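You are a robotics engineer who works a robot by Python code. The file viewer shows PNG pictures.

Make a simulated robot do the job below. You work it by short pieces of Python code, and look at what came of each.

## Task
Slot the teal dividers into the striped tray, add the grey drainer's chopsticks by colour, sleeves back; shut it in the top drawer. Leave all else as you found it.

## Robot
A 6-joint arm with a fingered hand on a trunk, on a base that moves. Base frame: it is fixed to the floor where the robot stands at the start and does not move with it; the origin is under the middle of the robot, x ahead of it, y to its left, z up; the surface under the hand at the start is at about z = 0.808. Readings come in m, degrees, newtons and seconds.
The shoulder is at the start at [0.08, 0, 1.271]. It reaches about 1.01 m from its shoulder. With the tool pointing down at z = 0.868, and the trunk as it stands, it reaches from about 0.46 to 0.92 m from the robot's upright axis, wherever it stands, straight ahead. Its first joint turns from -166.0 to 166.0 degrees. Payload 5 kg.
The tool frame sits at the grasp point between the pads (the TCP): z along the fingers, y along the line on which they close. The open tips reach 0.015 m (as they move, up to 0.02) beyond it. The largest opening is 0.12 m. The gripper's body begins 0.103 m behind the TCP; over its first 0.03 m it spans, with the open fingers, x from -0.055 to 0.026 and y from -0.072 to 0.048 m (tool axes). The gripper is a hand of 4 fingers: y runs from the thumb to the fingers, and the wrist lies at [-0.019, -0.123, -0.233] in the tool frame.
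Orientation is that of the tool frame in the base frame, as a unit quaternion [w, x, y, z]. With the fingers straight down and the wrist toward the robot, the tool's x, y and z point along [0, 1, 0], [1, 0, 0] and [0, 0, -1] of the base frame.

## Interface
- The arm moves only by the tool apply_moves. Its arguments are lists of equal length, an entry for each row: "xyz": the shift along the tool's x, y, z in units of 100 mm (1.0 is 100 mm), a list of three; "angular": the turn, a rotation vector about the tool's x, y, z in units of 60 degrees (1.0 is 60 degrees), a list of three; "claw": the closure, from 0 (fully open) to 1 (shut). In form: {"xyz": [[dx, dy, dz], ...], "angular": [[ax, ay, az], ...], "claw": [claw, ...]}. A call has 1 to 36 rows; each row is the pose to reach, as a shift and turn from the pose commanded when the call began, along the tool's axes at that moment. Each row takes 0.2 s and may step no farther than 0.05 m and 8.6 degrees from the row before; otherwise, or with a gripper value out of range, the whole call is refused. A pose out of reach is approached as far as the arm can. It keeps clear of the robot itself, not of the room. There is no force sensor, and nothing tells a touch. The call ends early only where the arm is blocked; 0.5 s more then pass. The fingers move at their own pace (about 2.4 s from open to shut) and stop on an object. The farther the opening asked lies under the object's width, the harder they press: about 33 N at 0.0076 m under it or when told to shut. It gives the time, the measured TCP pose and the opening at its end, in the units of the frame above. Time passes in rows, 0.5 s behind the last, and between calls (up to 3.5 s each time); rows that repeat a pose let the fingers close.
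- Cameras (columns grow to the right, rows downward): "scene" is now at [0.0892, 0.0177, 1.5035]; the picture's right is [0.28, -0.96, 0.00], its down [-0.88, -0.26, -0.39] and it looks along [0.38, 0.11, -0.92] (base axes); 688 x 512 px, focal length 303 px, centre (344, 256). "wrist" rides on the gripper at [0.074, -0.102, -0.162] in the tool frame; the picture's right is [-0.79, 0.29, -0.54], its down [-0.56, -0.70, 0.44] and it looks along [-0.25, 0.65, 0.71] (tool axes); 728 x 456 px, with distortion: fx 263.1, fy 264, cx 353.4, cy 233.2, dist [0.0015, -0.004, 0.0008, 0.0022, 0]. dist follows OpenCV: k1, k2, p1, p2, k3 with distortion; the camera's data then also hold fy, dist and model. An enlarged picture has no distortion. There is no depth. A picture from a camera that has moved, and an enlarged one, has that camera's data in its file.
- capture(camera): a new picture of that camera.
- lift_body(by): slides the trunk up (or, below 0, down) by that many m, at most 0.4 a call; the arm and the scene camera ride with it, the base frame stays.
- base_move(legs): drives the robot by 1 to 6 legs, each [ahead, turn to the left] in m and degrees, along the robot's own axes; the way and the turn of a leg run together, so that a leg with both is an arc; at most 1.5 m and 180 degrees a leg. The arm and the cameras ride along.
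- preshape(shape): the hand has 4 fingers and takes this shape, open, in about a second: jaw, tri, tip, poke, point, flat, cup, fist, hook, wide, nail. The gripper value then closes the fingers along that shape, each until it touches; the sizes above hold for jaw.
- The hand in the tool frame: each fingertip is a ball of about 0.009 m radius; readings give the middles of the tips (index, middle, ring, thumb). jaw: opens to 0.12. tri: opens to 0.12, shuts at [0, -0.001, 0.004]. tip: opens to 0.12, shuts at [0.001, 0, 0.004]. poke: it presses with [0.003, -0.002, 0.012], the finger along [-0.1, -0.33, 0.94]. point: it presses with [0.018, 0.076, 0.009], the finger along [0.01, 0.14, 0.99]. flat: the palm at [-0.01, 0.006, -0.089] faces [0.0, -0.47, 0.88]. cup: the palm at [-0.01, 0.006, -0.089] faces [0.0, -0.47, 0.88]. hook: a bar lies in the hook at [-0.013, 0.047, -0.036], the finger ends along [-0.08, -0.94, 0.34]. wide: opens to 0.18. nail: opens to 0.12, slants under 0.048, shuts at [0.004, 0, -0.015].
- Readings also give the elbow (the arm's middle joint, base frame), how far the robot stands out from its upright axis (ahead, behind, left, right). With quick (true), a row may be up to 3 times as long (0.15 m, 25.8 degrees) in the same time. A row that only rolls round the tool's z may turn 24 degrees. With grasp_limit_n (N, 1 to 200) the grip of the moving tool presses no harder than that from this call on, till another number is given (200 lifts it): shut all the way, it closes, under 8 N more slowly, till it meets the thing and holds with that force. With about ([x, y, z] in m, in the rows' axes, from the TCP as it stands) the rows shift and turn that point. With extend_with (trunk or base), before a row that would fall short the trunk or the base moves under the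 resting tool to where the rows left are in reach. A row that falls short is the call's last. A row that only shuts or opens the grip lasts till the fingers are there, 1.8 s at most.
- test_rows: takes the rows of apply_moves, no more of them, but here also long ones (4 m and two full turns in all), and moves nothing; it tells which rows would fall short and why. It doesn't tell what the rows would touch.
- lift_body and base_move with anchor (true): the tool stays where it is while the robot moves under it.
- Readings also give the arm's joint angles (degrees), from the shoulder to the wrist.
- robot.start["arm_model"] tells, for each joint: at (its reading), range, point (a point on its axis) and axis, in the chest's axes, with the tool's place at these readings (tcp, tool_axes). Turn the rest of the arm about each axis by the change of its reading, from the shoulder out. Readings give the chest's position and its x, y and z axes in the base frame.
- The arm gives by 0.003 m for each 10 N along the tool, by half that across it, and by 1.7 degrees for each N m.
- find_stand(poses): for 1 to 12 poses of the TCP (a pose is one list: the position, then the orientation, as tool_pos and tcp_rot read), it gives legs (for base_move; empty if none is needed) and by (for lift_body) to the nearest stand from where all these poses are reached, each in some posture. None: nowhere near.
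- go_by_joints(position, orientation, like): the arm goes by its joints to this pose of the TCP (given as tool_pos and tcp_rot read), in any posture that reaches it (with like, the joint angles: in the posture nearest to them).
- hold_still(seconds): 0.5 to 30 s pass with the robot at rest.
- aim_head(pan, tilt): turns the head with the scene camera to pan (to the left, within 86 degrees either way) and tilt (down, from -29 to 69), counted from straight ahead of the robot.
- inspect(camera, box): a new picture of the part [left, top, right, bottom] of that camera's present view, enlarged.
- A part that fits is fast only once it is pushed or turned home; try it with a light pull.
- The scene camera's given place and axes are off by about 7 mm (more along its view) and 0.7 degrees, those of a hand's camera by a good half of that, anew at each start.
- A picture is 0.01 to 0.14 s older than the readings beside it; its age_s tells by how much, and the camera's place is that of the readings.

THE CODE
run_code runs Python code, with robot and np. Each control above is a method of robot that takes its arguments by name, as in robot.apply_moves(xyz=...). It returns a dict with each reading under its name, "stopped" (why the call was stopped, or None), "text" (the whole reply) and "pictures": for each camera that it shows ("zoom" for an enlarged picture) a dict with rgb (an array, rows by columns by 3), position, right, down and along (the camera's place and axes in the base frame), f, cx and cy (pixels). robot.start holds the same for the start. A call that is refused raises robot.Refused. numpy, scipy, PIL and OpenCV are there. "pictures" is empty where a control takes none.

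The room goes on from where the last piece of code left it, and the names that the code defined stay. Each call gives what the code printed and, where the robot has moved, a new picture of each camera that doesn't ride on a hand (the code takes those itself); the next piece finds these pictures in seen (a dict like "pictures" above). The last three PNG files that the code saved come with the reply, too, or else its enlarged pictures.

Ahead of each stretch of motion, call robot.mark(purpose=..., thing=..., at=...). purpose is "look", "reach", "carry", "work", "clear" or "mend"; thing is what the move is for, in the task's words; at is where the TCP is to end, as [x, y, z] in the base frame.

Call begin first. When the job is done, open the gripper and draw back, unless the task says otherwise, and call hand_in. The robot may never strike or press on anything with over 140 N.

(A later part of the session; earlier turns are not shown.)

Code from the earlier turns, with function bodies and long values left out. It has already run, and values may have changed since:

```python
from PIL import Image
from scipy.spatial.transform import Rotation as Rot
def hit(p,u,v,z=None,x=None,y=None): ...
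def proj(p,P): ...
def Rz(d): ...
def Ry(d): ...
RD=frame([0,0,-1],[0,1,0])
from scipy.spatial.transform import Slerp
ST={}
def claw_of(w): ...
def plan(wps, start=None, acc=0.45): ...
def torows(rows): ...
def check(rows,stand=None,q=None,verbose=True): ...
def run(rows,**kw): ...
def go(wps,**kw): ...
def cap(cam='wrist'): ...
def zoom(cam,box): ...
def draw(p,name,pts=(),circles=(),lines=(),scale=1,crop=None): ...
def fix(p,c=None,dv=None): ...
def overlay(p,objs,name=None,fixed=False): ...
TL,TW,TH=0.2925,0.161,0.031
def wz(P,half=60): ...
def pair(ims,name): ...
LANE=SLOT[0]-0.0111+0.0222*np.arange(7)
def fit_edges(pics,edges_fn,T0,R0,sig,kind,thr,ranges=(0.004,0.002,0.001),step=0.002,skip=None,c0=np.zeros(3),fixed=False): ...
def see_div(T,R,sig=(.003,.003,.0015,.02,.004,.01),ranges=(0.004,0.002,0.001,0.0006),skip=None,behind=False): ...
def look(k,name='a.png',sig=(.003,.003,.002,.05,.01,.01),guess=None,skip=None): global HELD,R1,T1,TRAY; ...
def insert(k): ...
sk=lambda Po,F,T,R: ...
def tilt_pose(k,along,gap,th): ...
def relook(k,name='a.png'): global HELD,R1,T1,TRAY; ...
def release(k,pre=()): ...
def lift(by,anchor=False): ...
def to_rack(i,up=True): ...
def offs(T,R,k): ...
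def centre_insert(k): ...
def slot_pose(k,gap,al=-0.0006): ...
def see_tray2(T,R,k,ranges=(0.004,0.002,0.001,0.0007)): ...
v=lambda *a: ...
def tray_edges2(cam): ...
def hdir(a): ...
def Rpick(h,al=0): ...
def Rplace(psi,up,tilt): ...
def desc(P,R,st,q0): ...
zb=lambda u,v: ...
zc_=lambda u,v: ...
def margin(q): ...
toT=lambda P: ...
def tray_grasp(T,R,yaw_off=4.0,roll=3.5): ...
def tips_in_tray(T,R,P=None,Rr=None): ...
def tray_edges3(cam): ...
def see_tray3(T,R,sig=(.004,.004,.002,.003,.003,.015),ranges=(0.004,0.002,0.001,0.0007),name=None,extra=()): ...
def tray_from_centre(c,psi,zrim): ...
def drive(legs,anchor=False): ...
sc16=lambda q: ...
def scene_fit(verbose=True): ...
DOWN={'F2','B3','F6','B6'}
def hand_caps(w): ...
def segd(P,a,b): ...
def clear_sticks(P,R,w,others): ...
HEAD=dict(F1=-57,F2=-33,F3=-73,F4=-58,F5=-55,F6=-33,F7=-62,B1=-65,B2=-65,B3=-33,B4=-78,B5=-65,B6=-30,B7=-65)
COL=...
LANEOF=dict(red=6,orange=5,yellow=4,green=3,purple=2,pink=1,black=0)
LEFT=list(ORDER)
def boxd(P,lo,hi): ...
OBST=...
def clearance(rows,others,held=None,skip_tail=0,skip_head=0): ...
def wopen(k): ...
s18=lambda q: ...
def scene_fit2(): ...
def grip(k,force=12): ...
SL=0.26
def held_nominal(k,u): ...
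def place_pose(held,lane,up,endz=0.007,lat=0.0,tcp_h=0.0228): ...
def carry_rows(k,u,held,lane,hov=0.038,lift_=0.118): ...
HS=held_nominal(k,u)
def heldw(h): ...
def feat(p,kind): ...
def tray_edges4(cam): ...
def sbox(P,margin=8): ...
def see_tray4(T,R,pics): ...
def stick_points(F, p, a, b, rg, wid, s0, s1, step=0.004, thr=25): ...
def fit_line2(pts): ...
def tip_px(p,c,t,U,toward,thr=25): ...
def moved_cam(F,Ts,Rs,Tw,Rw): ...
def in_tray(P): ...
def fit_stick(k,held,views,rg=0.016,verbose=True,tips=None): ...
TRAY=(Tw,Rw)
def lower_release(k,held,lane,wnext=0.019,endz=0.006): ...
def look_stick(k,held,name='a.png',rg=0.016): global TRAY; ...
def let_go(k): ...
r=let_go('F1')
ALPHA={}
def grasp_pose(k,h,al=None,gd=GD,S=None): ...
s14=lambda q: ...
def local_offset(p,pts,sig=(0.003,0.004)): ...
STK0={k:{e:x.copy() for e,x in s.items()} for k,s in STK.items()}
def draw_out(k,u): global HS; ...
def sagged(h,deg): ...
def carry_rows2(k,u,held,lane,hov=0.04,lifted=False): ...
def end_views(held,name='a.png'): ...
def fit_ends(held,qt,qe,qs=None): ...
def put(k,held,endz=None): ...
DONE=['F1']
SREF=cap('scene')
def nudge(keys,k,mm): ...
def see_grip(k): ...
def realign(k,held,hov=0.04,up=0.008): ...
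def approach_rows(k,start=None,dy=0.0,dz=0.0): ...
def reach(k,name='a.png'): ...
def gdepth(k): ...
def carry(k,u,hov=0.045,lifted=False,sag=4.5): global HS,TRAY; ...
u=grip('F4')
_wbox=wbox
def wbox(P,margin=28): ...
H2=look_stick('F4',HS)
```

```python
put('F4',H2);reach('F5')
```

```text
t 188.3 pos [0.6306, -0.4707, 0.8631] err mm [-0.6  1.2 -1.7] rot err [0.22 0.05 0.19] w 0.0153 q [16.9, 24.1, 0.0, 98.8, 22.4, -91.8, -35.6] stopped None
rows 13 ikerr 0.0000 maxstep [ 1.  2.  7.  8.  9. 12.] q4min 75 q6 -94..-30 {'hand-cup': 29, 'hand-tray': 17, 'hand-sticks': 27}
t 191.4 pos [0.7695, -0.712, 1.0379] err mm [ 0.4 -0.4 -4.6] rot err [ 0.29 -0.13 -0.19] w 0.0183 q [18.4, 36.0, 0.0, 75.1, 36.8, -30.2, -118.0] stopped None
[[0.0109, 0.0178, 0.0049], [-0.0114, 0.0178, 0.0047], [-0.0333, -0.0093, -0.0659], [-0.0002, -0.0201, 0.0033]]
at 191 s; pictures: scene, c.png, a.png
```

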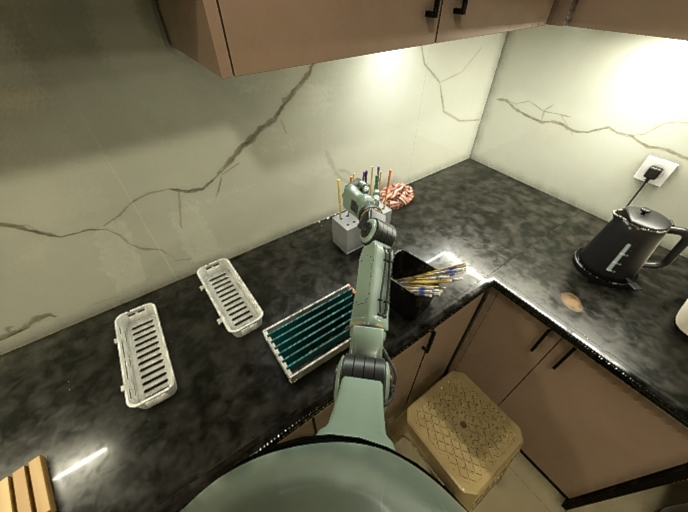

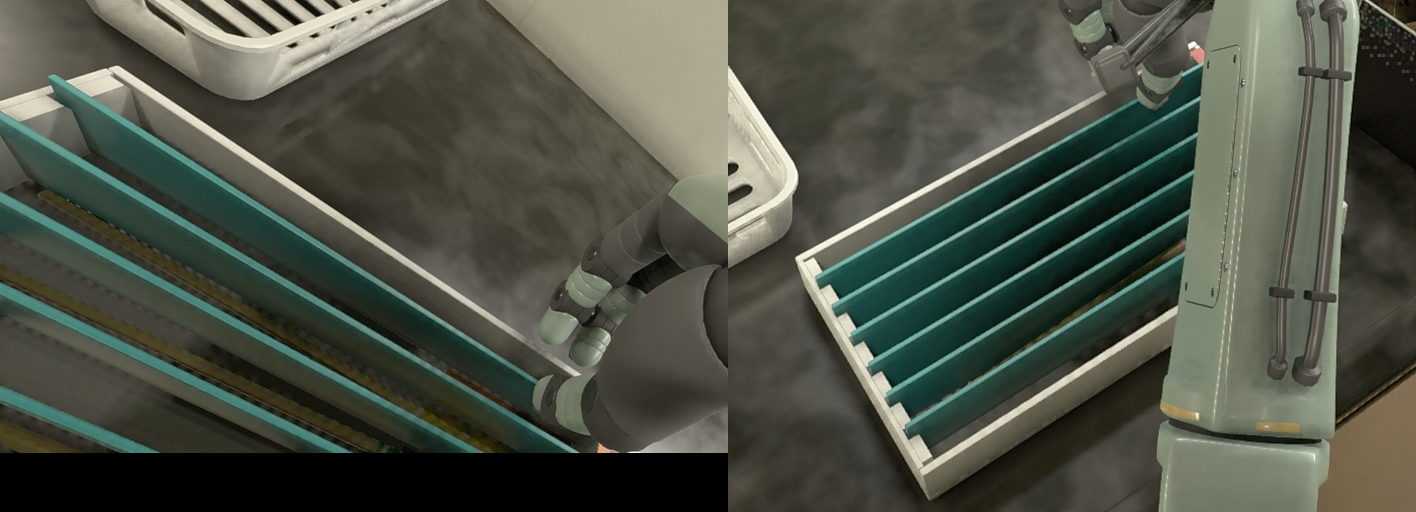

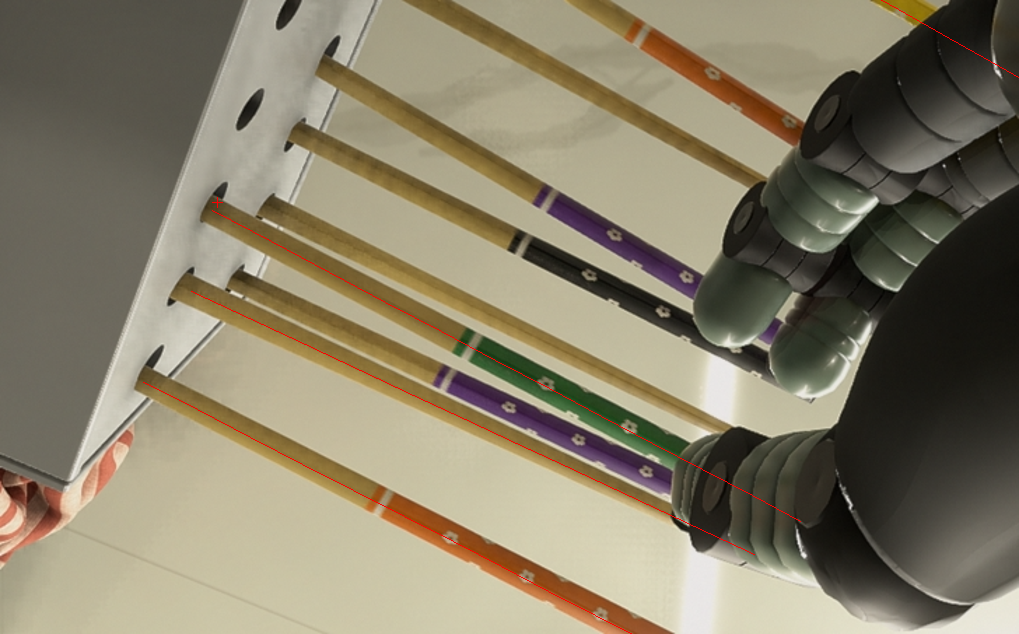

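```python
u=grip('F5');H2=carry('F5',u,sag=3.5)
```

```text
t 194.0 pos [0.7866, -0.7485, 1.0341] err mm [ 1.2 -0.6 -3.9] rot err [ 0.29 -0.13 -0.19] w 0.0022 q [19.6, 42.2, 0.0, 62.9, 46.2, -26.4, -128.3] stopped None
[[0.0124, 0.01, 0.005], [-0.0108, 0.0099, 0.0051], [-0.0331, -0.0073, -0.0707], [-0.0003, -0.0106, 0.0029]]
rows 19 ikerr 0.0000 maxstep [ 1.  5. 11.  7. 10. 10.] q4min 62 q6 -109..-26 {'hand-sticks': 15, 'stick-tray': 26}
t 198.2 pos [0.5652, -0.4681, 0.9071] err mm [ 0.3 -0.  -2.7] rot err [ 0.33 -0.09  0.37] w 0.0013 q [23.3, 23.0, 0.0, 109.6, 28.1, -104.5, -34.5] stopped None
[[0.0107, 0.0098, 0.0048], [-0.0107, 0.0091, 0.0044], [-0.0327, -0.0056, -0.0779], [-0.0003, -0.0106, 0.0029]]
tray [ 0.4969 -0.2287  0.84  ] [ -0.21  -0.35 -93.02] n 636 inl 0.93 med 0.119 d [-2.1  0.8 -1.4 -0.2 -0.3 -0.2]
tray [ 0.4942 -0.2293  0.8433] [ -0.76  -0.22 -92.84] n 630 inl 0.93 med 0.151 d [-1.5 -1.5  0.8 -0.8 -0.2 -0. ]
stick: dy -0.6 dz 2.5 yaw 1.0 pitch -1.6 slide -1.4 sd end mm [0.9 1.7] cost 3.9 n [47, 47] | grip end [274.5  79.1  67.9] free end [17.3 82.9 29.7]
at 198 s; pictures: scene, a.png
```

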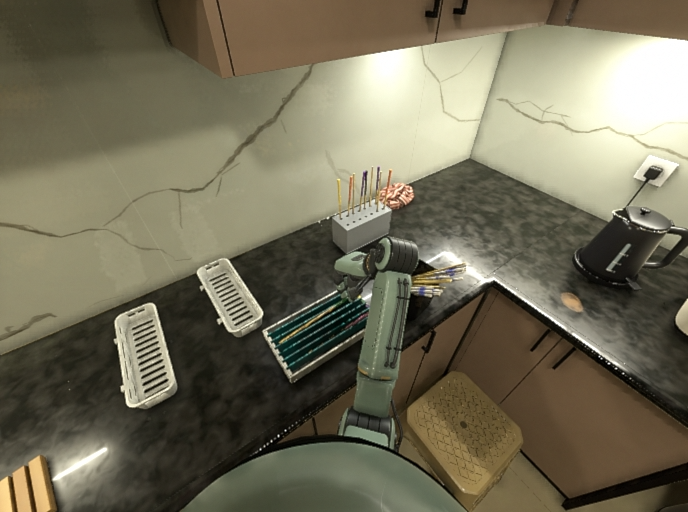

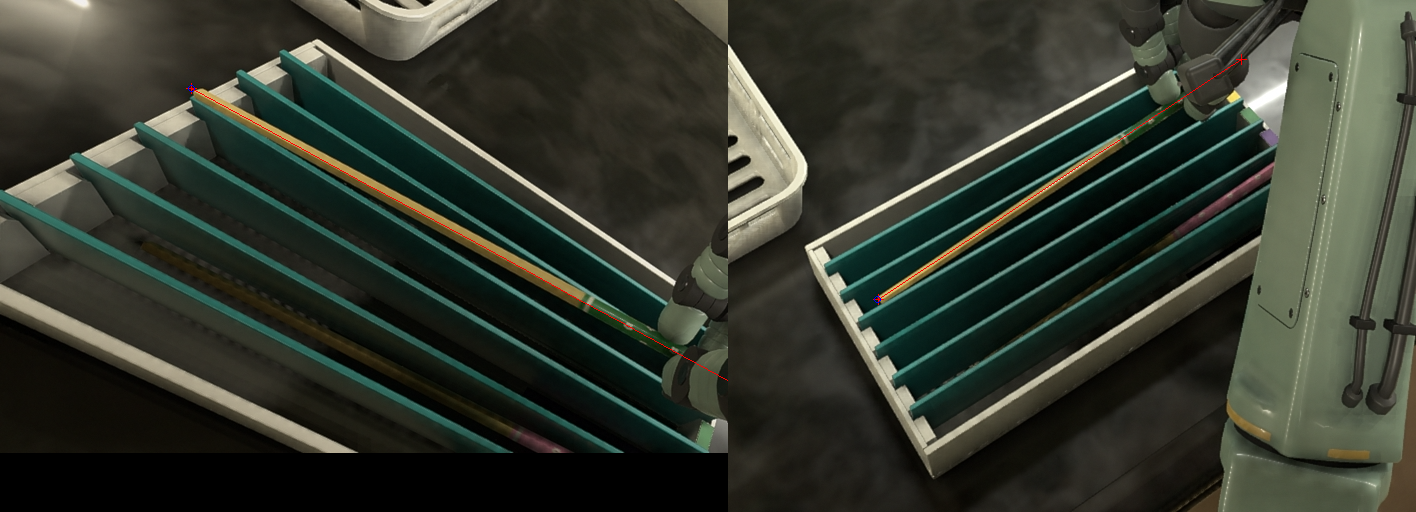

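```python
Wa,Wb,Sa,Fs=ST['pics']
Tt,Rt_=TRAY
Wp=wbox([Tt+Rt_@e for e in ([0.15,0.036,-0.025],[TL,0.036,0],[TL,0.036,-0.03])],margin=15);Sp=sbox([Tt+Rt_@e for e in ([0.15,0.036,-0.025],[TL,0.036,0])],margin=12)
Fp=dict(Fs);Fp.update({k_:Sp[k_] for k_ in ('f','cx','cy','rgb')})
def bright(p):
    q=dict(p);q['rgb']=np.clip(255*(p['rgb']/255)**0.6,0,255).astype(np.uint8);return q
L=[(Tt+Rt_@[0.016,LANE[1]+o,-0.0245],Tt+Rt_@[0.276,LANE[1]+o,-0.0245]) for o in (0.0055,)]
pair([draw(bright(fix(Wp)),None,lines=L),draw(bright(Fp),None,lines=L)],'a.png')
```

```text
at 198 s; pictures: a.png
```

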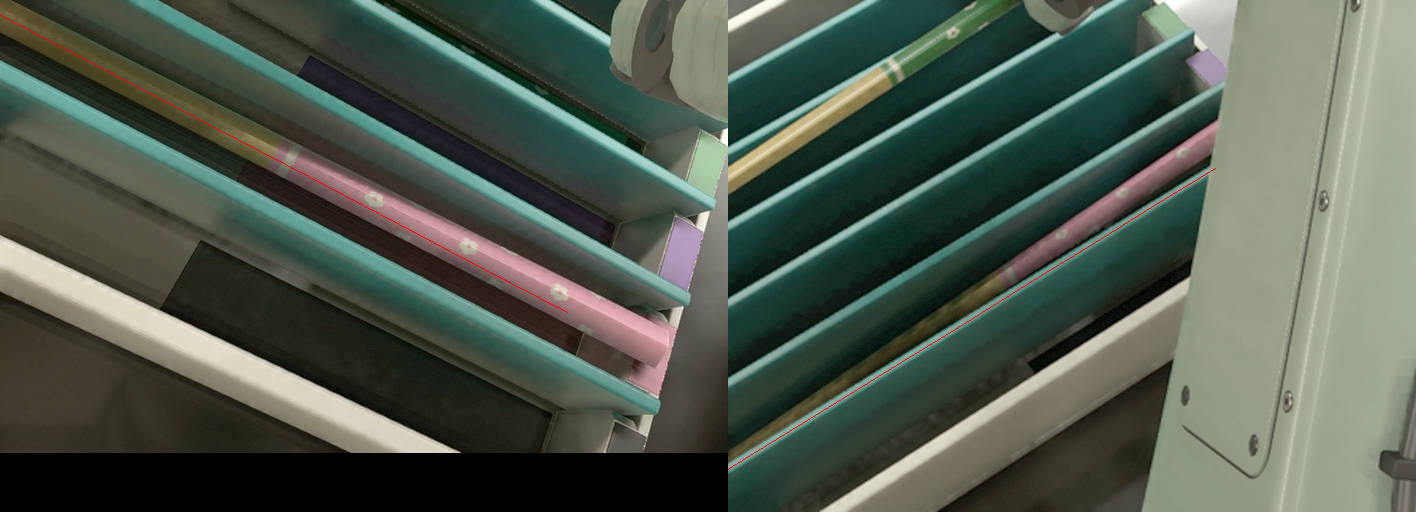

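```python
zr=TRAY[0][2]
print('pink end',in_tray(hit(fix(Wp),666,347,z=zr+0.0035+0.001)),'tip',in_tray(hit(fix(Wa),143,245,z=zr-0.026)))
def place_pose(held,lane,up,endz=0.007,lat=0.0,tcp_h=0.0222,bias=0.0032):
    T,R=TRAY;a,b=held;d=(b-a)/np.linalg.norm(b-a);L=np.linalg.norm(b-a);sg=-1 if up else 1
    yv=np.array([0,1.,0]);yv-=d*(yv@d);yv/=np.linalg.norm(yv);Bh=np.stack([d,yv,np.cross(d,yv)],1)
    def pose(th):
        dw=np.array([sg*np.cos(th),0,-np.sin(th)]);yw=np.array([0,1.,0]);Rl=np.stack([dw,yw,np.cross(dw,yw)],1)@Bh.T
        e=np.array([TL/2+sg*(L/2-0.0008+bias),LANE[lane]+lat,-0.028+endz]);return e-Rl@b,Rl
    from scipy.optimize import brentq
    th=brentq(lambda t:pose(t)[0][2]-tcp_h,0.02,0.5);p,Rl=pose(th)
    return T+R@p,R@Rl
def put(k,held,endz=None):
    lane=LANEOF[COL[k]];second=any(COL.get(o)==COL[k] for o in DONE)
    endz=endz or ((0.0075 if k in DOWN else 0.006)+(0.003 if second else 0))
    P,Rp=place_pose(held,lane,k not in DOWN,endz=endz);w=claw_of(0.015)
    robot.mark(purpose='carry',thing=COL[k]+' chopstick',at=list(P))
    rows=plan([(P,Rp,None,0.3)]);Q,e=check(rows,verbose=False);assert e<0.002
    r=run(rows)
    Tt,Rt_=TRAY;yl=LANE[lane];a,b=heldw(held)
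    W_=wbox([a+(b-a)*0.1,b],margin=20);pre=draw(bright(fix(W_)),None,pts=[a,b,b+(a-b)*(0.097/SL if k in DOWN else 0.163/SL)])
    r=run([(P,Rp,w),(P,Rp,w)]);DONE.append(k)
    Wp=wbox([Tt+Rt_@e for e in ([0,yl,0],[TL,yl,0],[TL,yl+0.02,0])],margin=15)
    pair([pre,Image.fromarray(bright(Wp)['rgb'])],'c.png')
put('F5',H2)
```

```text
pink end [289.2898  38.1197   2.8867] tip [ 26.0407  40.594  -26.0119]
t 199.4 pos [0.5673, -0.4629, 0.8632] err mm [ 1.2  1.7 -0.1] rot err [ 0.31 -0.23 -0.1 ] w 0.0014 q [22.6, 19.3, 0.0, 106.6, 27.0, -98.5, -37.9] stopped None
t 201.1 pos [0.5666, -0.4635, 0.8601] err mm [ 0.5  1.1 -3.2] rot err [ 0.64 -0.07  0.06] w 0.0185 q [22.6, 19.2, 0.0, 106.6, 26.9, -98.4, -37.9] stopped None
at 201 s; pictures: scene, c.png
```

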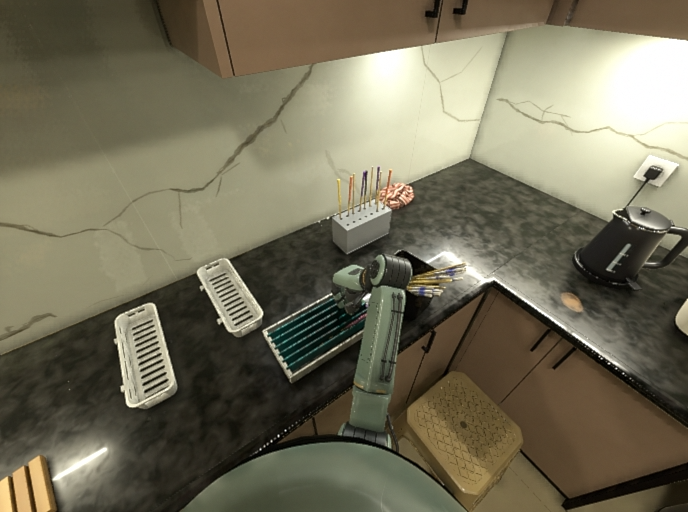

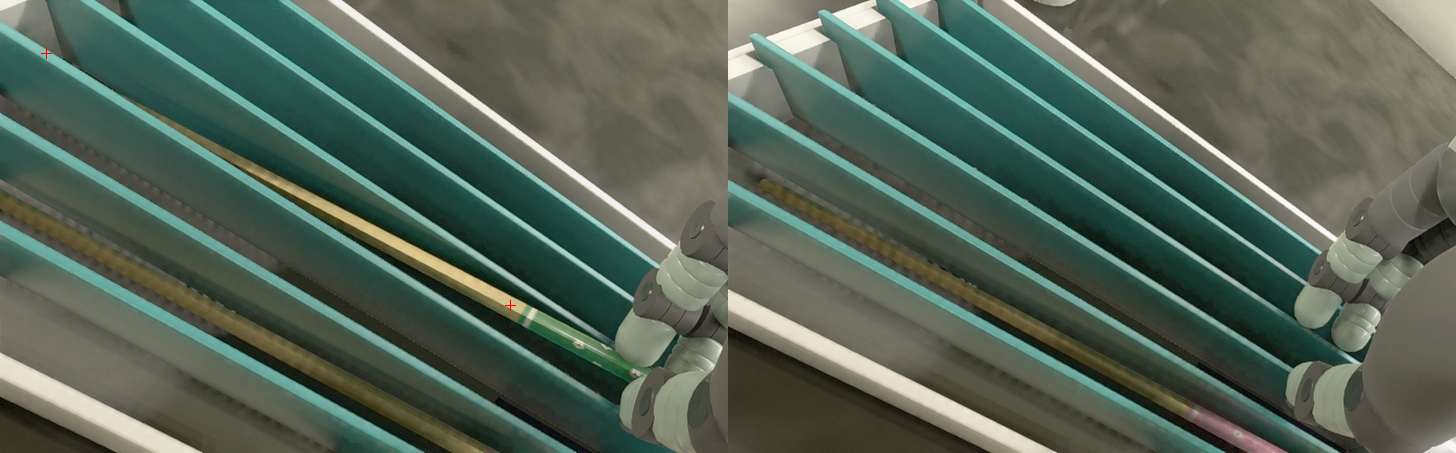

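```python
def poke_pose(q,tipt=(0.011,0.0113,0.0048),pitch=20):
    T,R=TRAY;Rl=R@RD@Ry(-pitch)
    return T+R@(np.array(q)/1000)-Rl@tipt,Rl
P1,Rk=poke_pose((303,37,20));print(Rk[:,2],Rk[:,0])
c=ST['cp'].copy();wq=claw_of(0.0045)
rows=plan([(c+[0,0,0.012],None,None,0.4),(P1+[0.008,0.015,0.008],Rk,wq,1),(P1,Rk,wq,0.4)])+[(P1,Rk,wq)]
out,e=clearance(rows,LEFT)
assert e<0.002 and out['hand-cup']>0.008
robot.mark(purpose='mend',thing='pink chopstick',at=list(P1))
r=run(rows);print(r['fingertips'])
Tt,Rt_=TRAY
Wa=wbox([Tt+Rt_@e for e in ([0,0,0],[0,0.1,0],[0.15,0,0],[0.15,0.1,0])]);Wb=wbox([Tt+Rt_@e for e in ([0.2,0,0],[TL,0,0],[TL,0.1,0],[0.2,0.1,0])])
TRAY=see_tray4(Tt,Rt_,[Wa,Wb]);print(tips_in_tray(*TRAY))
Tt,Rt_=TRAY;pair([overlay(bright(Wb),[(Tt,Rt_,tray_edges4,(255,0,0))]),Image.fromarray(cap()['rgb'])],'a.png')
```

```text
[-0.0217 -0.347  -0.9376] [ 0.0482  0.9364 -0.3477]
rows 7 ikerr 0.0000 maxstep [2. 2. 4. 4. 4. 5.] q4min 106 q6 -100..-90 {'hand-cup': 8, 'hand-tray': 8}
Traceback (most recent call last):
  File "code109", line 9, in <module>
    assert e<0.002 and out['hand-cup']>0.008
           ^^^^^^^^^^^^^^^^^^^^^^^^^^^^^^^^^
AssertionError
at 201 s; pictures: none, as the robot has not moved
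```

```python
PITCH=27
P1,Rk=poke_pose((302,37,20),pitch=PITCH)
rows=plan([(c+[0,0,0.012],None,None,0.4),(P1+[0.008,0.015,0.008],Rk,wq,1),(P1,Rk,wq,0.4)])+[(P1,Rk,wq)]
out,e=clearance(rows,LEFT)
assert e<0.002 and out['hand-cup']>0.008
robot.mark(purpose='mend',thing='pink chopstick',at=list(P1))
r=run(rows);print(r['fingertips'])
Tt,Rt_=TRAY
Wa=wbox([Tt+Rt_@e for e in ([0,0,0],[0,0.1,0],[0.15,0,0],[0.15,0.1,0])]);Wb=wbox([Tt+Rt_@e for e in ([0.2,0,0],[TL,0,0],[TL,0.1,0],[0.2,0.1,0])])
TRAY=see_tray4(Tt,Rt_,[Wa,Wb]);print(tips_in_tray(*TRAY))
Tt,Rt_=TRAY;pair([overlay(bright(Wb),[(Tt,Rt_,tray_edges4,(255,0,0))]),Image.fromarray(cap()['rgb'])],'a.png')
```

```text
rows 8 ikerr 0.0000 maxstep [2. 3. 4. 5. 4. 4.] q4min 106 q6 -100..-85 {'hand-cup': 16, 'hand-tray': 7}
t 203.2 pos [0.5082, -0.5386, 0.8682] err mm [ 1.8  0.4 -2.8] rot err [0.43 0.02 0.21] w 0.0056 q [25.4, 11.2, 0.0, 116.6, 13.5, -85.2, -55.6] stopped None
[[0.0119, 0.0085, 0.0027], [-0.0108, 0.0074, 0.0034], [-0.0337, -0.0068, -0.0687], [0.0002, -0.0049, 0.0002]]
tray [ 0.4948 -0.2268  0.8419] [ -0.42  -0.56 -93.  ] n 683 inl 0.94 med 0.125 d [-1.8 -2.2  2.2 -0.4 -0.6  0. ]
[[302.076   36.2414  18.5111]
 [322.6552  35.0962  28.1119]
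 [310.5992  20.6246 102.7422]
 [311.3877  22.8093  25.9657]]
at 203 s; pictures: scene, a.png
```

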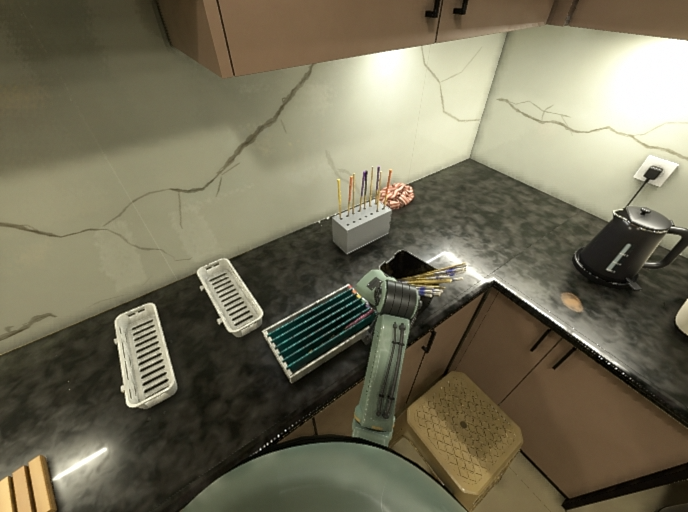

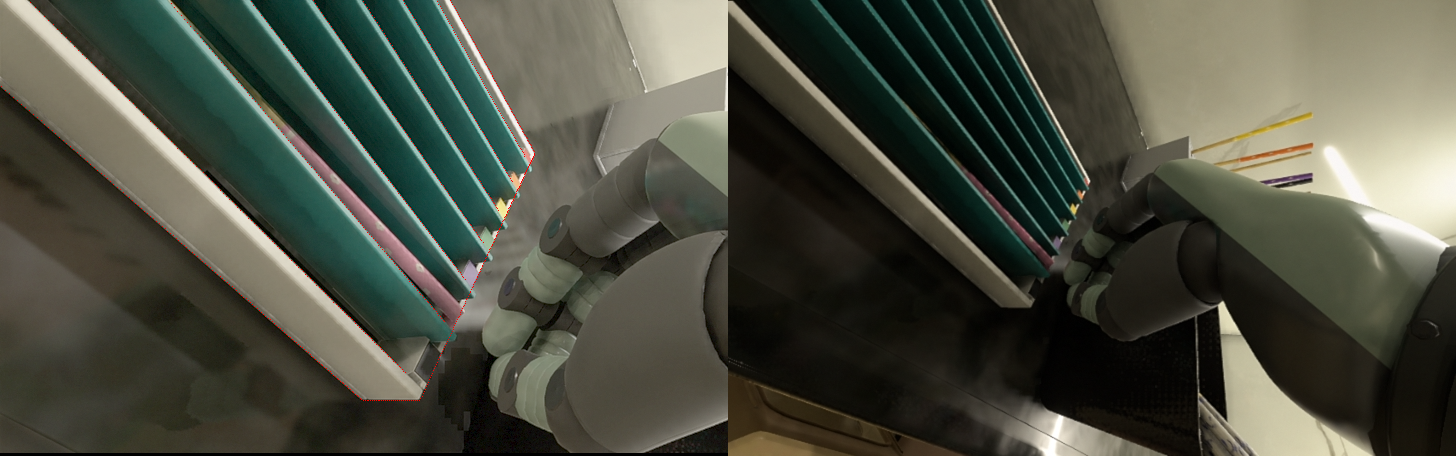

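```python
Wt=wz(ST['cp']+ST['cR']@[0.015,0.01,0.005],45)
draw(bright(fix(Wt)),'b.png',circles=[(ST['cp']+ST['cR']@[0.011,0.0113,0.0048],0.009)],pts=[TRAY[0]+TRAY[1]@[0.289,0.0375,0.0035]])
print(in_tray(ST['cp']+ST['cR']@[0.011,0.0113,0.0048]))
```

```text
[303.8271  39.046   17.0524]
at 203 s; pictures: b.png
```

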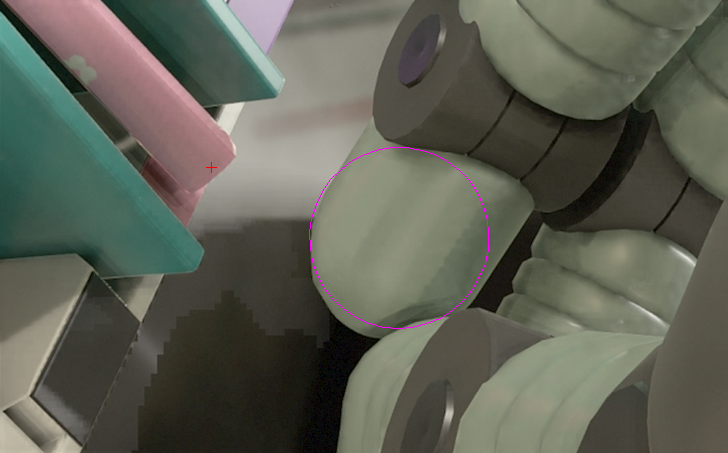

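```python
tipt=np.array([0.0112,0.0105,0.0048]);Rk=ST['cR'].copy()
pk=lambda q:TRAY[0]+TRAY[1]@(np.array(q)/1000)-Rk@tipt
robot.mark(purpose='mend',thing='pink chopstick',at=list(pk((289.5,36.8,10.7))))
go([(pk((302,36.8,11)),None,None,0.1),(pk((299,36.8,10.5)),None,None,0.06),(pk((289.5,36.8,10.7)),None,None,0.05)])
Wb=wbox([Tt+Rt_@e for e in ([0.2,0,0],[TL,0,0],[TL,0.1,0],[0.2,0.1,0])]);Sp=sbox([Tt+Rt_@e for e in ([0,0,0],[0,TW,0],[TL,0,0],[TL,TW,0])])
pair([Image.fromarray(bright(Wb)['rgb']),Image.fromarray(bright(Sp)['rgb'])],'a.png')
```

```text
t 205.1 pos [0.5062, -0.5244, 0.8609] err mm [ 0.6  0.5 -3.7] rot err [0.25 0.   0.13] w 0.0027 q [24.4, 9.0, 0.0, 118.3, 12.8, -84.4, -54.9] stopped None
at 205 s; pictures: scene, a.png
```

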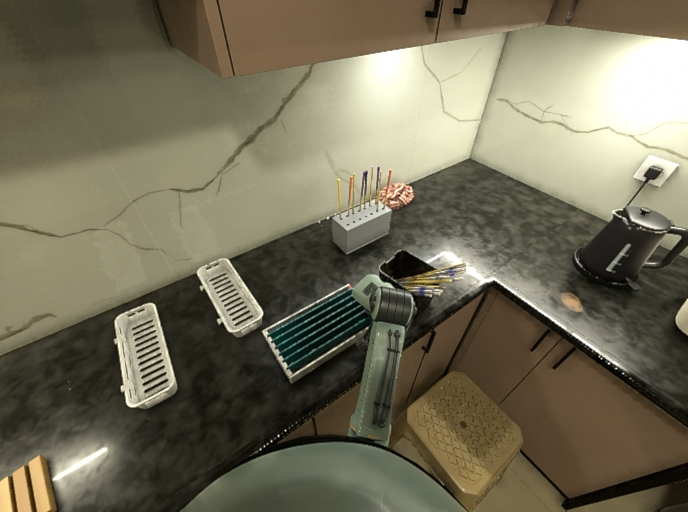

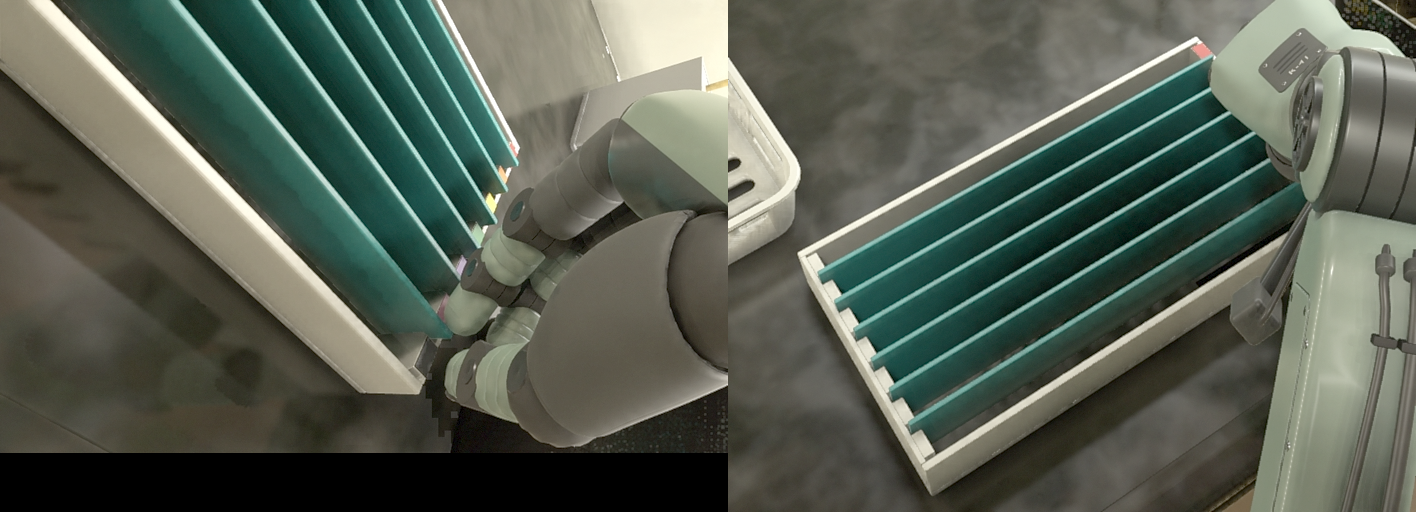

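```python
def approach_rows(k,start=None,dy=0.0,dz=0.0):
    P,R,u=grasp_pose(k,HEAD[k],gd=gdepth(k));pre=P-R[:,2]*0.04
    c,Rc,cl=start or (ST['cp'],ST['cR'],ST['claw']);sl=Slerp([0,1],Rot.from_matrix([Rc,R]))
    back=pre-R[:,2]*0.03+[0,0,0.004+dz*0.3]
    mid=c+(back-c)*0.5;mid[2]=max(mid[2],c[2]+0.75*(back[2]-c[2]))+dz;mid[1]+=dy;mid[0]+=dy*0.5
    w=claw_of(wopen(k))
    return plan([(c+[0,dy*0.25,0.025+dz*0.5],sl(0.03).as_matrix(),cl+(w-cl)*0.15,0.6),(mid,sl(0.45).as_matrix(),cl+(w-cl)*0.7,1),(back,sl(0.95).as_matrix(),w,1),(pre,R,w,0.6)],start=(c,Rc,cl))
reach('F6')
```

```text
rows 21 ikerr 0.0000 maxstep [ 2.  3.  7. 10.  5. 17.] q4min 63 q6 -87..-34 {'hand-cup': 9, 'hand-tray': 10, 'hand-sticks': 28}
rows 21 ikerr 0.0000 maxstep [ 2.  3.  7. 10.  5. 17.] q4min 63 q6 -88..-35 {'hand-cup': 25, 'hand-tray': 10, 'hand-sticks': 28}
t 209.8 pos [0.7588, -0.7536, 1.041] err mm [ 0.6 -0.1 -3.9] rot err [ 0.14 -0.13 -0.03] w 0.0128 q [12.1, 40.3, 0.0, 62.9, -59.1, -35.7, 142.8] stopped None
[[0.0121, 0.0162, 0.0048], [-0.0112, 0.0153, 0.0052], [-0.0331, -0.009, -0.065], [0.0007, -0.018, 0.0037]]
at 210 s; pictures: scene, a.png
```

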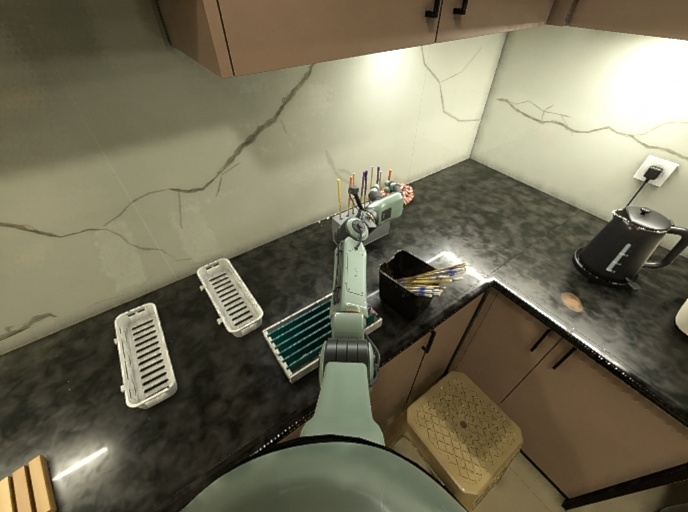

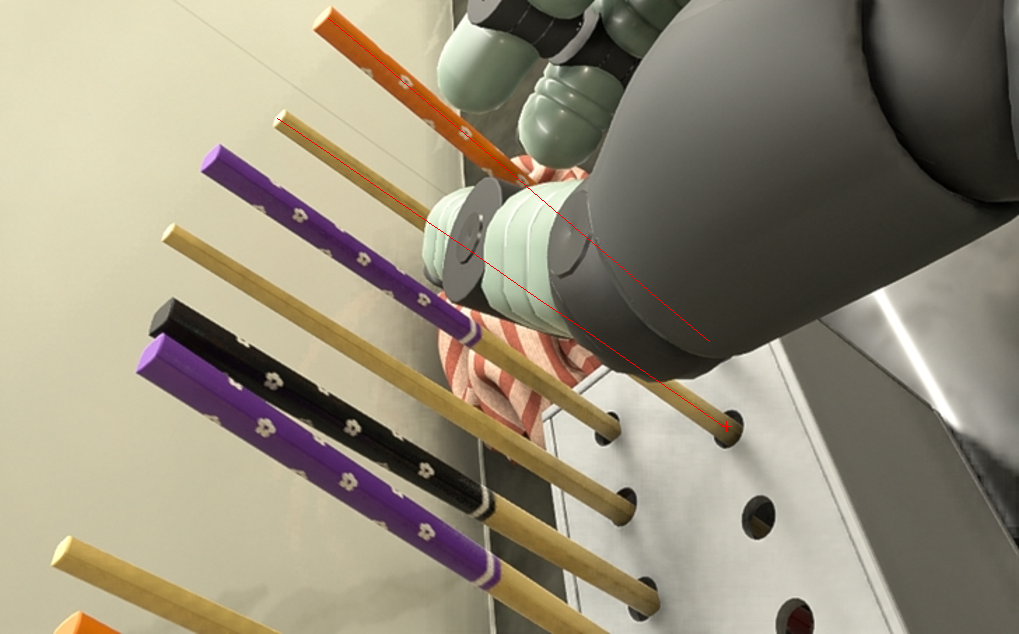

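```python
u=grip('F6');draw_out('F6',u)
```

```text
t 212.3 pos [0.7932, -0.7732, 1.0339] err mm [ 1.7  1.9 -5.7] rot err [ 0.18  0.03 -0.03] w 0.0008 q [11.5, 48.4, 0.0, 46.4, -70.5, -32.7, 156.4] stopped None
[[0.0118, 0.008, 0.0038], [-0.0108, 0.009, 0.0041], [-0.0327, -0.0082, -0.071], [0.0008, -0.0098, 0.0027]]
t 213.9 pos [0.7946, -0.7759, 1.1624] err mm [ 2.   0.  -5.2] rot err [ 0.23 -0.07 -0.14] w 0.0003 q [11.6, 52.2, 0.0, 60.5, -49.7, -41.8, 130.6] stopped None
at 214 s; pictures: scene, a.png
```

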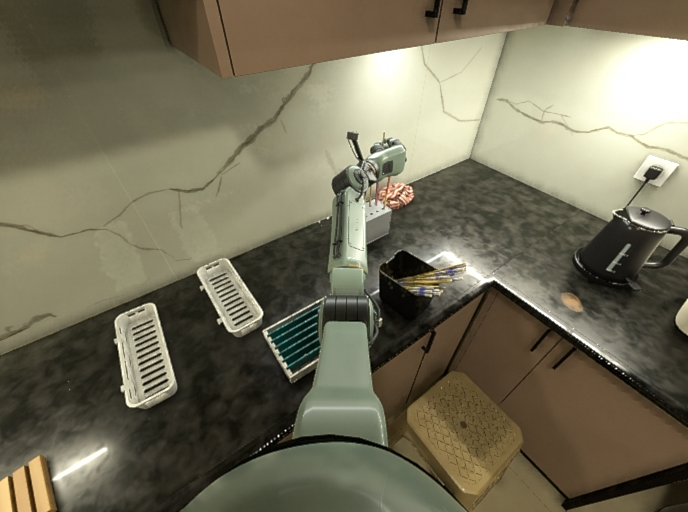

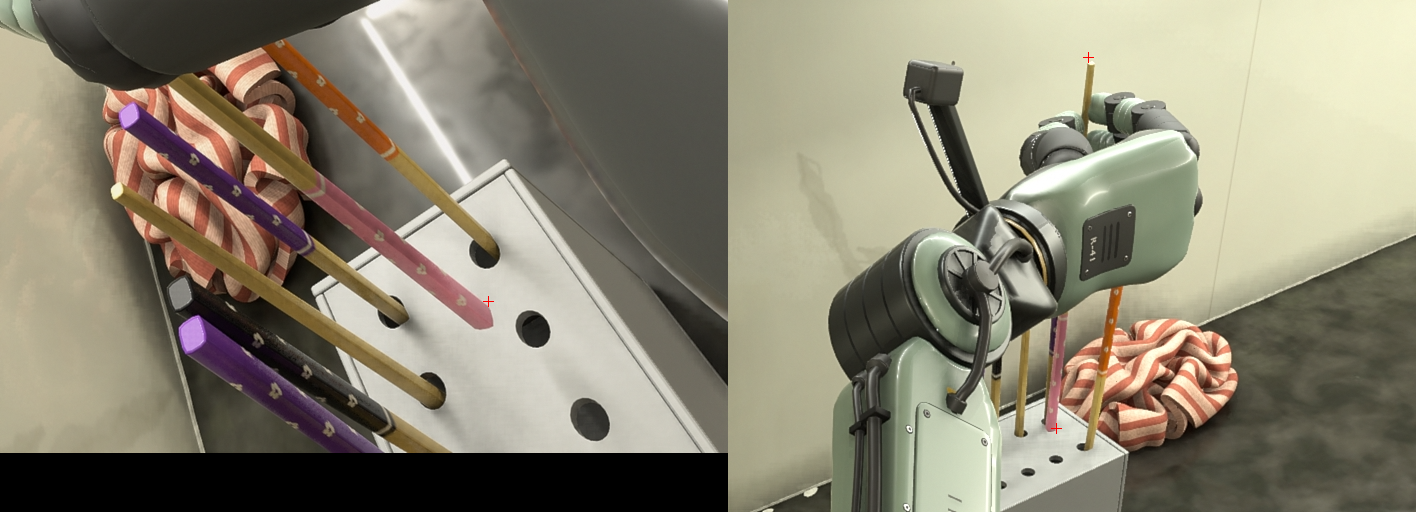

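```python
COL['F6']='pink'
def carry_rows2(k,u,held,lane,hov=0.04,lifted=False,ex=0.0):
    c,Rc=ST['cp'].copy(),ST['cR'].copy();P,Rp=place_pose(held,lane,k not in DOWN);H=P+[0,0,hov]
    sl=Slerp([0,1],Rot.from_matrix([Rc,Rp]));S=lambda t:sl(t).as_matrix()
    b=c if lifted else c-u*0.132;w=[] if lifted else [(c-u*0.06,Rc,None,0.6),(b,Rc,None,0.7)]
    out=b+hdir(HEAD[k])*-0.03+[0,0,0.008];dlt=H-out
    if k in DOWN: mids=[(out+dlt*[0.28,0.45,0.0],S(0.18)),(out+dlt*[0.66,0.87,0.3],S(0.6))]
    else: mids=[(out+dlt*[0.3,0.3,0.1],S(0.35)),(out+dlt*[0.75,0.75,0.55],S(0.85))]
    return plan(w+[(out,S(0.02),None,1)]+[(m,R_,None,1) for m,R_ in mids]+[(H+[0,0,0.018],S(0.98),None,1),(H,Rp,None,0.6)]),P
TRAY=(np.array([0.4955,-0.231,0.842]),Rz(-92.8))
rows,P=carry_rows2('F6',u,sagged(HS,5),1,0.045,True);out,e=clearance(rows,LEFT,HS);out,e=clearance(rows,LEFT,sagged(HS,8))
print(np.array([r_[0]+r_[1]@HS[1] for r_ in rows]).round(3)[::2])
```

```text
rows 21 ikerr 0.0000 maxstep [ 2.  6. 12.  7.  5. 11.] q4min 60 q6 -110..-41 {'stick-drainer': 29, 'stick-sticks': 27}
rows 21 ikerr 0.0000 maxstep [ 2.  6. 12.  7.  5. 11.] q4min 60 q6 -110..-41 {'stick-tray': 2, 'stick-sticks': 16}
[[ 0.778 -0.771  0.952]
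 [ 0.719 -0.712  0.956]
 [ 0.678 -0.634  0.96 ]
 [ 0.625 -0.569  0.968]
 [ 0.575 -0.534  0.971]
 [ 0.54  -0.516  0.972]
 [ 0.517 -0.511  0.973]
 [ 0.5   -0.512  0.969]
 [ 0.491 -0.511  0.951]
 [ 0.502 -0.511  0.915]
 [ 0.518 -0.514  0.885]]
at 214 s; pictures: none, as the robot has not moved
```

```python
H=carry('F6',u,hov=0.053,lifted=True,sag=5)
```

```text
rows 21 ikerr 0.0000 maxstep [ 2.  6. 12.  7.  5. 11.] q4min 60 q6 -111..-41 {'stick-drainer': 29, 'stick-sticks': 27}
t 218.5 pos [0.5314, -0.2942, 0.9141] err mm [ 2.5  0.6 -3.1] rot err [ 0.19 -0.13  0.05] w 0.0002 q [7.4, 6.5, 0.0, 136.5, 19.0, -108.9, -21.4] stopped None
[[0.0112, 0.0089, 0.0054], [-0.0109, 0.0083, 0.0034], [-0.0329, -0.0046, -0.0775], [0.0008, -0.0098, 0.0027]]
tray [ 0.493  -0.2314  0.8437] [ -0.52  -0.16 -92.88] n 408 inl 0.99 med 0.085 d [ 0.7 -2.7  1.3 -0.5 -0.2 -0.1]
tray [ 0.4967 -0.2299  0.8384] [ -0.18  -0.12 -92.82] n 347 inl 0.76 med 0.219 d [-1.1  1.1 -3.6 -0.2 -0.1 -0. ]
few points 0 4
few points 2 5
stick: dy -2.0 dz -6.5 yaw 3.1 pitch 10.6 slide 0.2 sd end mm [ 4.9 10.9] cost 42.8 n [4] | grip end [20.5 34.2 63.2] free end [280.1  48.2  63.6]
predicted [201.5348 228.1112] [603.654 225.5  ] [979.3259 233.3813]
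at 218 s; pictures: scene, a.png
```

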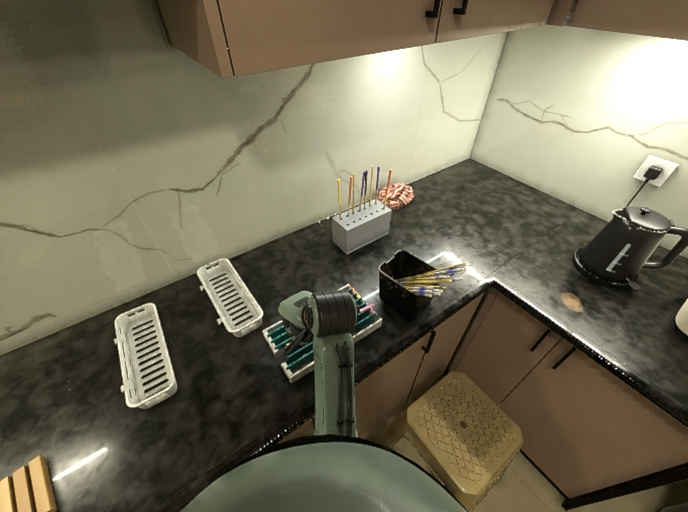

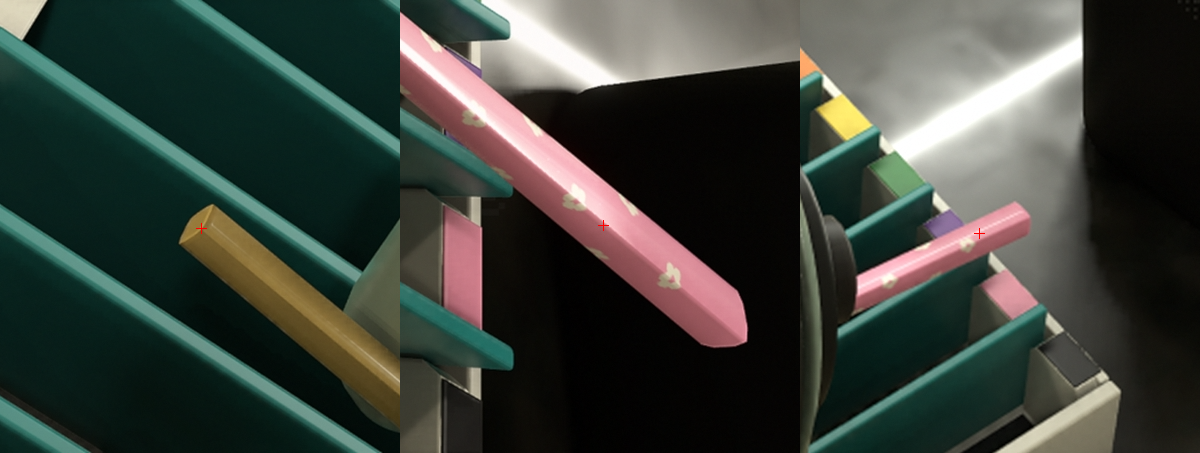

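```python
H2=fit_ends(HS,(198,223),(721,319),(1021.5,217.5))
```

```text
dy -0.6 dz 1.1 yaw -2.4 pitch 3.5 slide -0.0 len 0.4 sd [0.8 1.1] [ 0.2  0.5 -1.7  1.  -0.   0.4  0.   0.2  0.  -0.  -0.6  0.2] | grip end [22.3 39.3 75.6] free end [280.6  29.2  44.3]
at 218 s; pictures: none, as the robot has not moved
```

```python
put('F6',H2)
```

```text
t 220.0 pos [0.5281, -0.2934, 0.8631] err mm [ 1.   1.1 -2.6] rot err [-0.02  0.04 -0.1 ] w 0.0001 q [9.7, 1.9, 0.0, 131.0, 22.3, -101.5, -25.9] stopped None
t 221.4 pos [0.5281, -0.2934, 0.8631] err mm [ 1.   1.1 -2.6] rot err [-0.02  0.04 -0.1 ] w 0.0151 q [9.6, 1.8, 0.0, 131.1, 22.3, -101.4, -25.9] stopped None
at 221 s; pictures: scene, c.png
```

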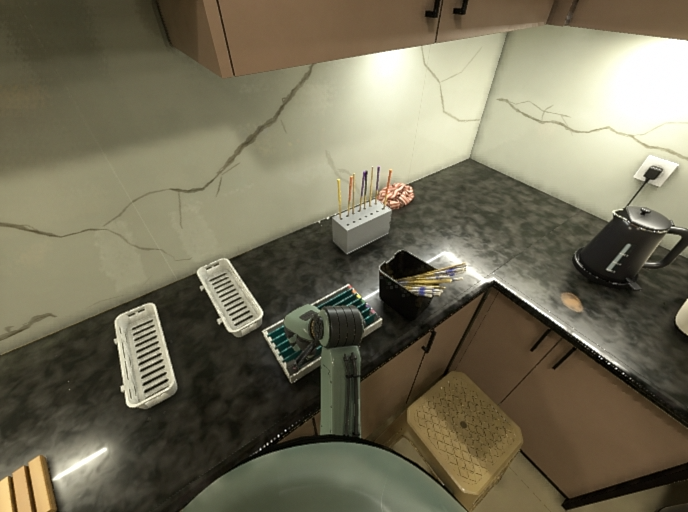

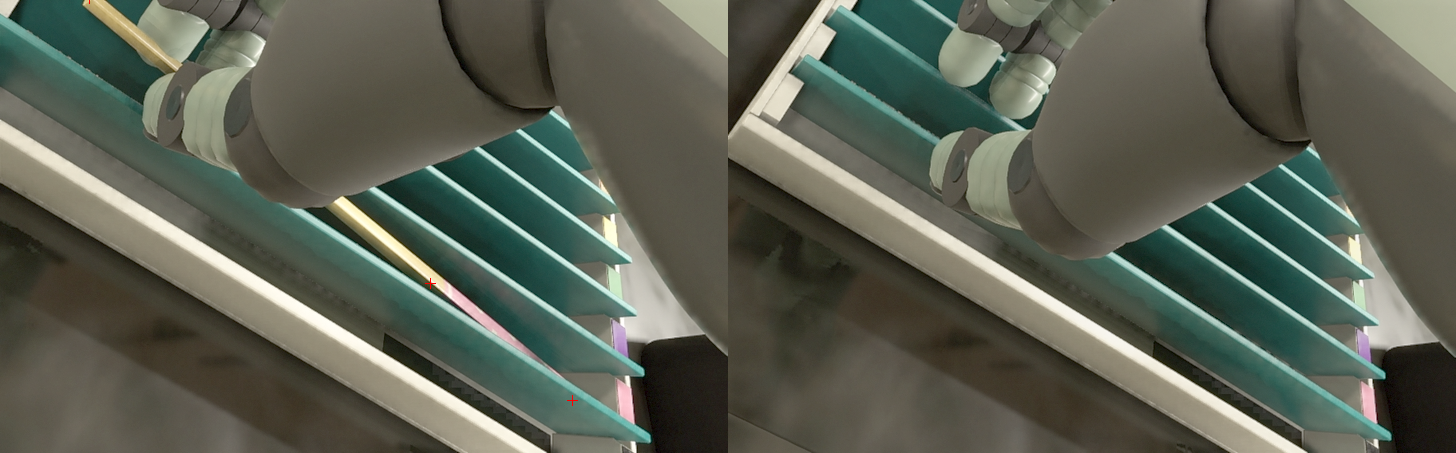

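```python
import inspect as _i
print(LEFT)
for k in LEFT: print(k, [np.round(x,4) for x in STK0[k]], COL.get(k))
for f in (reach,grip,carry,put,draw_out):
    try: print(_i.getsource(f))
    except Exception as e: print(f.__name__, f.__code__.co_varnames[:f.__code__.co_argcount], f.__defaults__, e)
pts=[p for k in LEFT for p in STK0[k]]
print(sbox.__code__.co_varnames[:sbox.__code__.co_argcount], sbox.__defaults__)
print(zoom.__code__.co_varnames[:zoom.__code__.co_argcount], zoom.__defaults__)
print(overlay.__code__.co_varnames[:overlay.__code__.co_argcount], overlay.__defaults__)
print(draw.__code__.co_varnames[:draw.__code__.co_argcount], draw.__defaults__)
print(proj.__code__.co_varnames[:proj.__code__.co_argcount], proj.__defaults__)
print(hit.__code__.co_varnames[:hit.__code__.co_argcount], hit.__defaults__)
```

```text
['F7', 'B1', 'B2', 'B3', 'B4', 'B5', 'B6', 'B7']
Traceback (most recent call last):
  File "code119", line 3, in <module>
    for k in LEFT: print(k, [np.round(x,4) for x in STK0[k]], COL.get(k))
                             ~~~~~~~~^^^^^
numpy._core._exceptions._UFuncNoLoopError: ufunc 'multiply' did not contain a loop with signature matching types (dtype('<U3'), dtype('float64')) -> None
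at 221 s; pictures: none, as the robot has not moved
```

```python
from PIL import Image, ImageDraw
def drainer_view(name='a.png',keys=None,margin=8):
    global SREF
    SREF=cap('scene'); SREF['cam']='s'
    keys=keys or LEFT
    pts=[STK0[k][e] for k in keys for e in ('top','bot')]
    p=zoom('scene',sbox(np.array(pts),margin)); p['cam']='s'
    pf=fix(p)
    im=Image.fromarray(p['rgb']).resize((p['rgb'].shape[1]*2,p['rgb'].shape[0]*2),Image.LANCZOS)
    d=ImageDraw.Draw(im)
    for k in keys:
        for e in ('top','bot'):
            uv=np.array(proj(pf,STK0[k][e])).ravel()*2+0.5
            d.line([uv[0]-4,uv[1],uv[0]+4,uv[1]],fill=(255,0,0)); d.line([uv[0],uv[1]-4,uv[0],uv[1]+4],fill=(255,0,0))
            d.text((uv[0]+8,uv[1]-14),k,fill=(255,0,0))
            print(k,e,np.round(uv,1),end='; ')
    im.save(name); print(im.size)
    return pf
PD=drainer_view()
```

```text
Traceback (most recent call last):
  File "code121", line 19, in <module>
    PD=drainer_view()
  File "code121", line 7, in drainer_view
    p=zoom('scene',sbox(np.array(pts),margin)); p['cam']='s'
  File "code10", line 61, in zoom
    def zoom(cam,box): return robot.inspect(camera=cam,box=[int(round(b)) for b in box])['pictures']['zoom']
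                                                                ~~~~~^^^
TypeError: type str doesn't define __round__ method
at 221 s; pictures: 589_zoom.png
```

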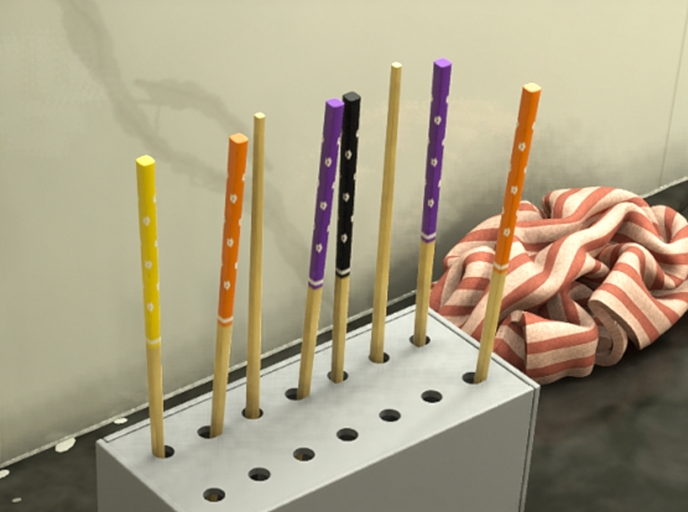

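```python
def drainer_view(name='a.png',keys=None,margin=8):
    global SREF
    SREF=cap('scene'); SREF['cam']='s'
    keys=keys or LEFT
    pts=[STK0[k][e] for k in keys for e in ('top','bot')]
    p=sbox(np.array(pts),margin); p['cam']='s'
    pf=fix(p)
    im=Image.fromarray(p['rgb']).resize((p['rgb'].shape[1]*2,p['rgb'].shape[0]*2),Image.LANCZOS)
    d=ImageDraw.Draw(im)
    for k in keys:
        for e in ('top','bot'):
            uv=np.array(proj(pf,STK0[k][e])).ravel()*2+0.5
            d.line([uv[0]-4,uv[1],uv[0]+4,uv[1]],fill=(255,0,0)); d.line([uv[0],uv[1]-4,uv[0],uv[1]+4],fill=(255,0,0))
            d.text((uv[0]+8,uv[1]-14),k,fill=(255,0,0))
            print(k,e,np.round(uv,1),end='; ')
    im.save(name); print(im.size)
    return pf
PD=drainer_view()
```

```text
F7 top [1062.5  175.1]; F7 bot [960.7 754.2]; B1 top [312.1 337.5]; B1 bot [324. 903.]; B2 top [475.8 275.8]; B2 bot [428.6 862.6]; B3 top [518.2 231.1]; B3 bot [503.8 824.5]; B4 top [667.9 206. ]; B4 bot [606.  786.5]; B5 top [702.8 192.1]; B5 bot [672.9 753. ]; B6 top [792.3 130.5]; B6 bot [753.9 713.8]; B7 top [883.8 124.6]; B7 bot [839.6 680.4]; (1376, 1024)
at 221 s; pictures: a.png
```

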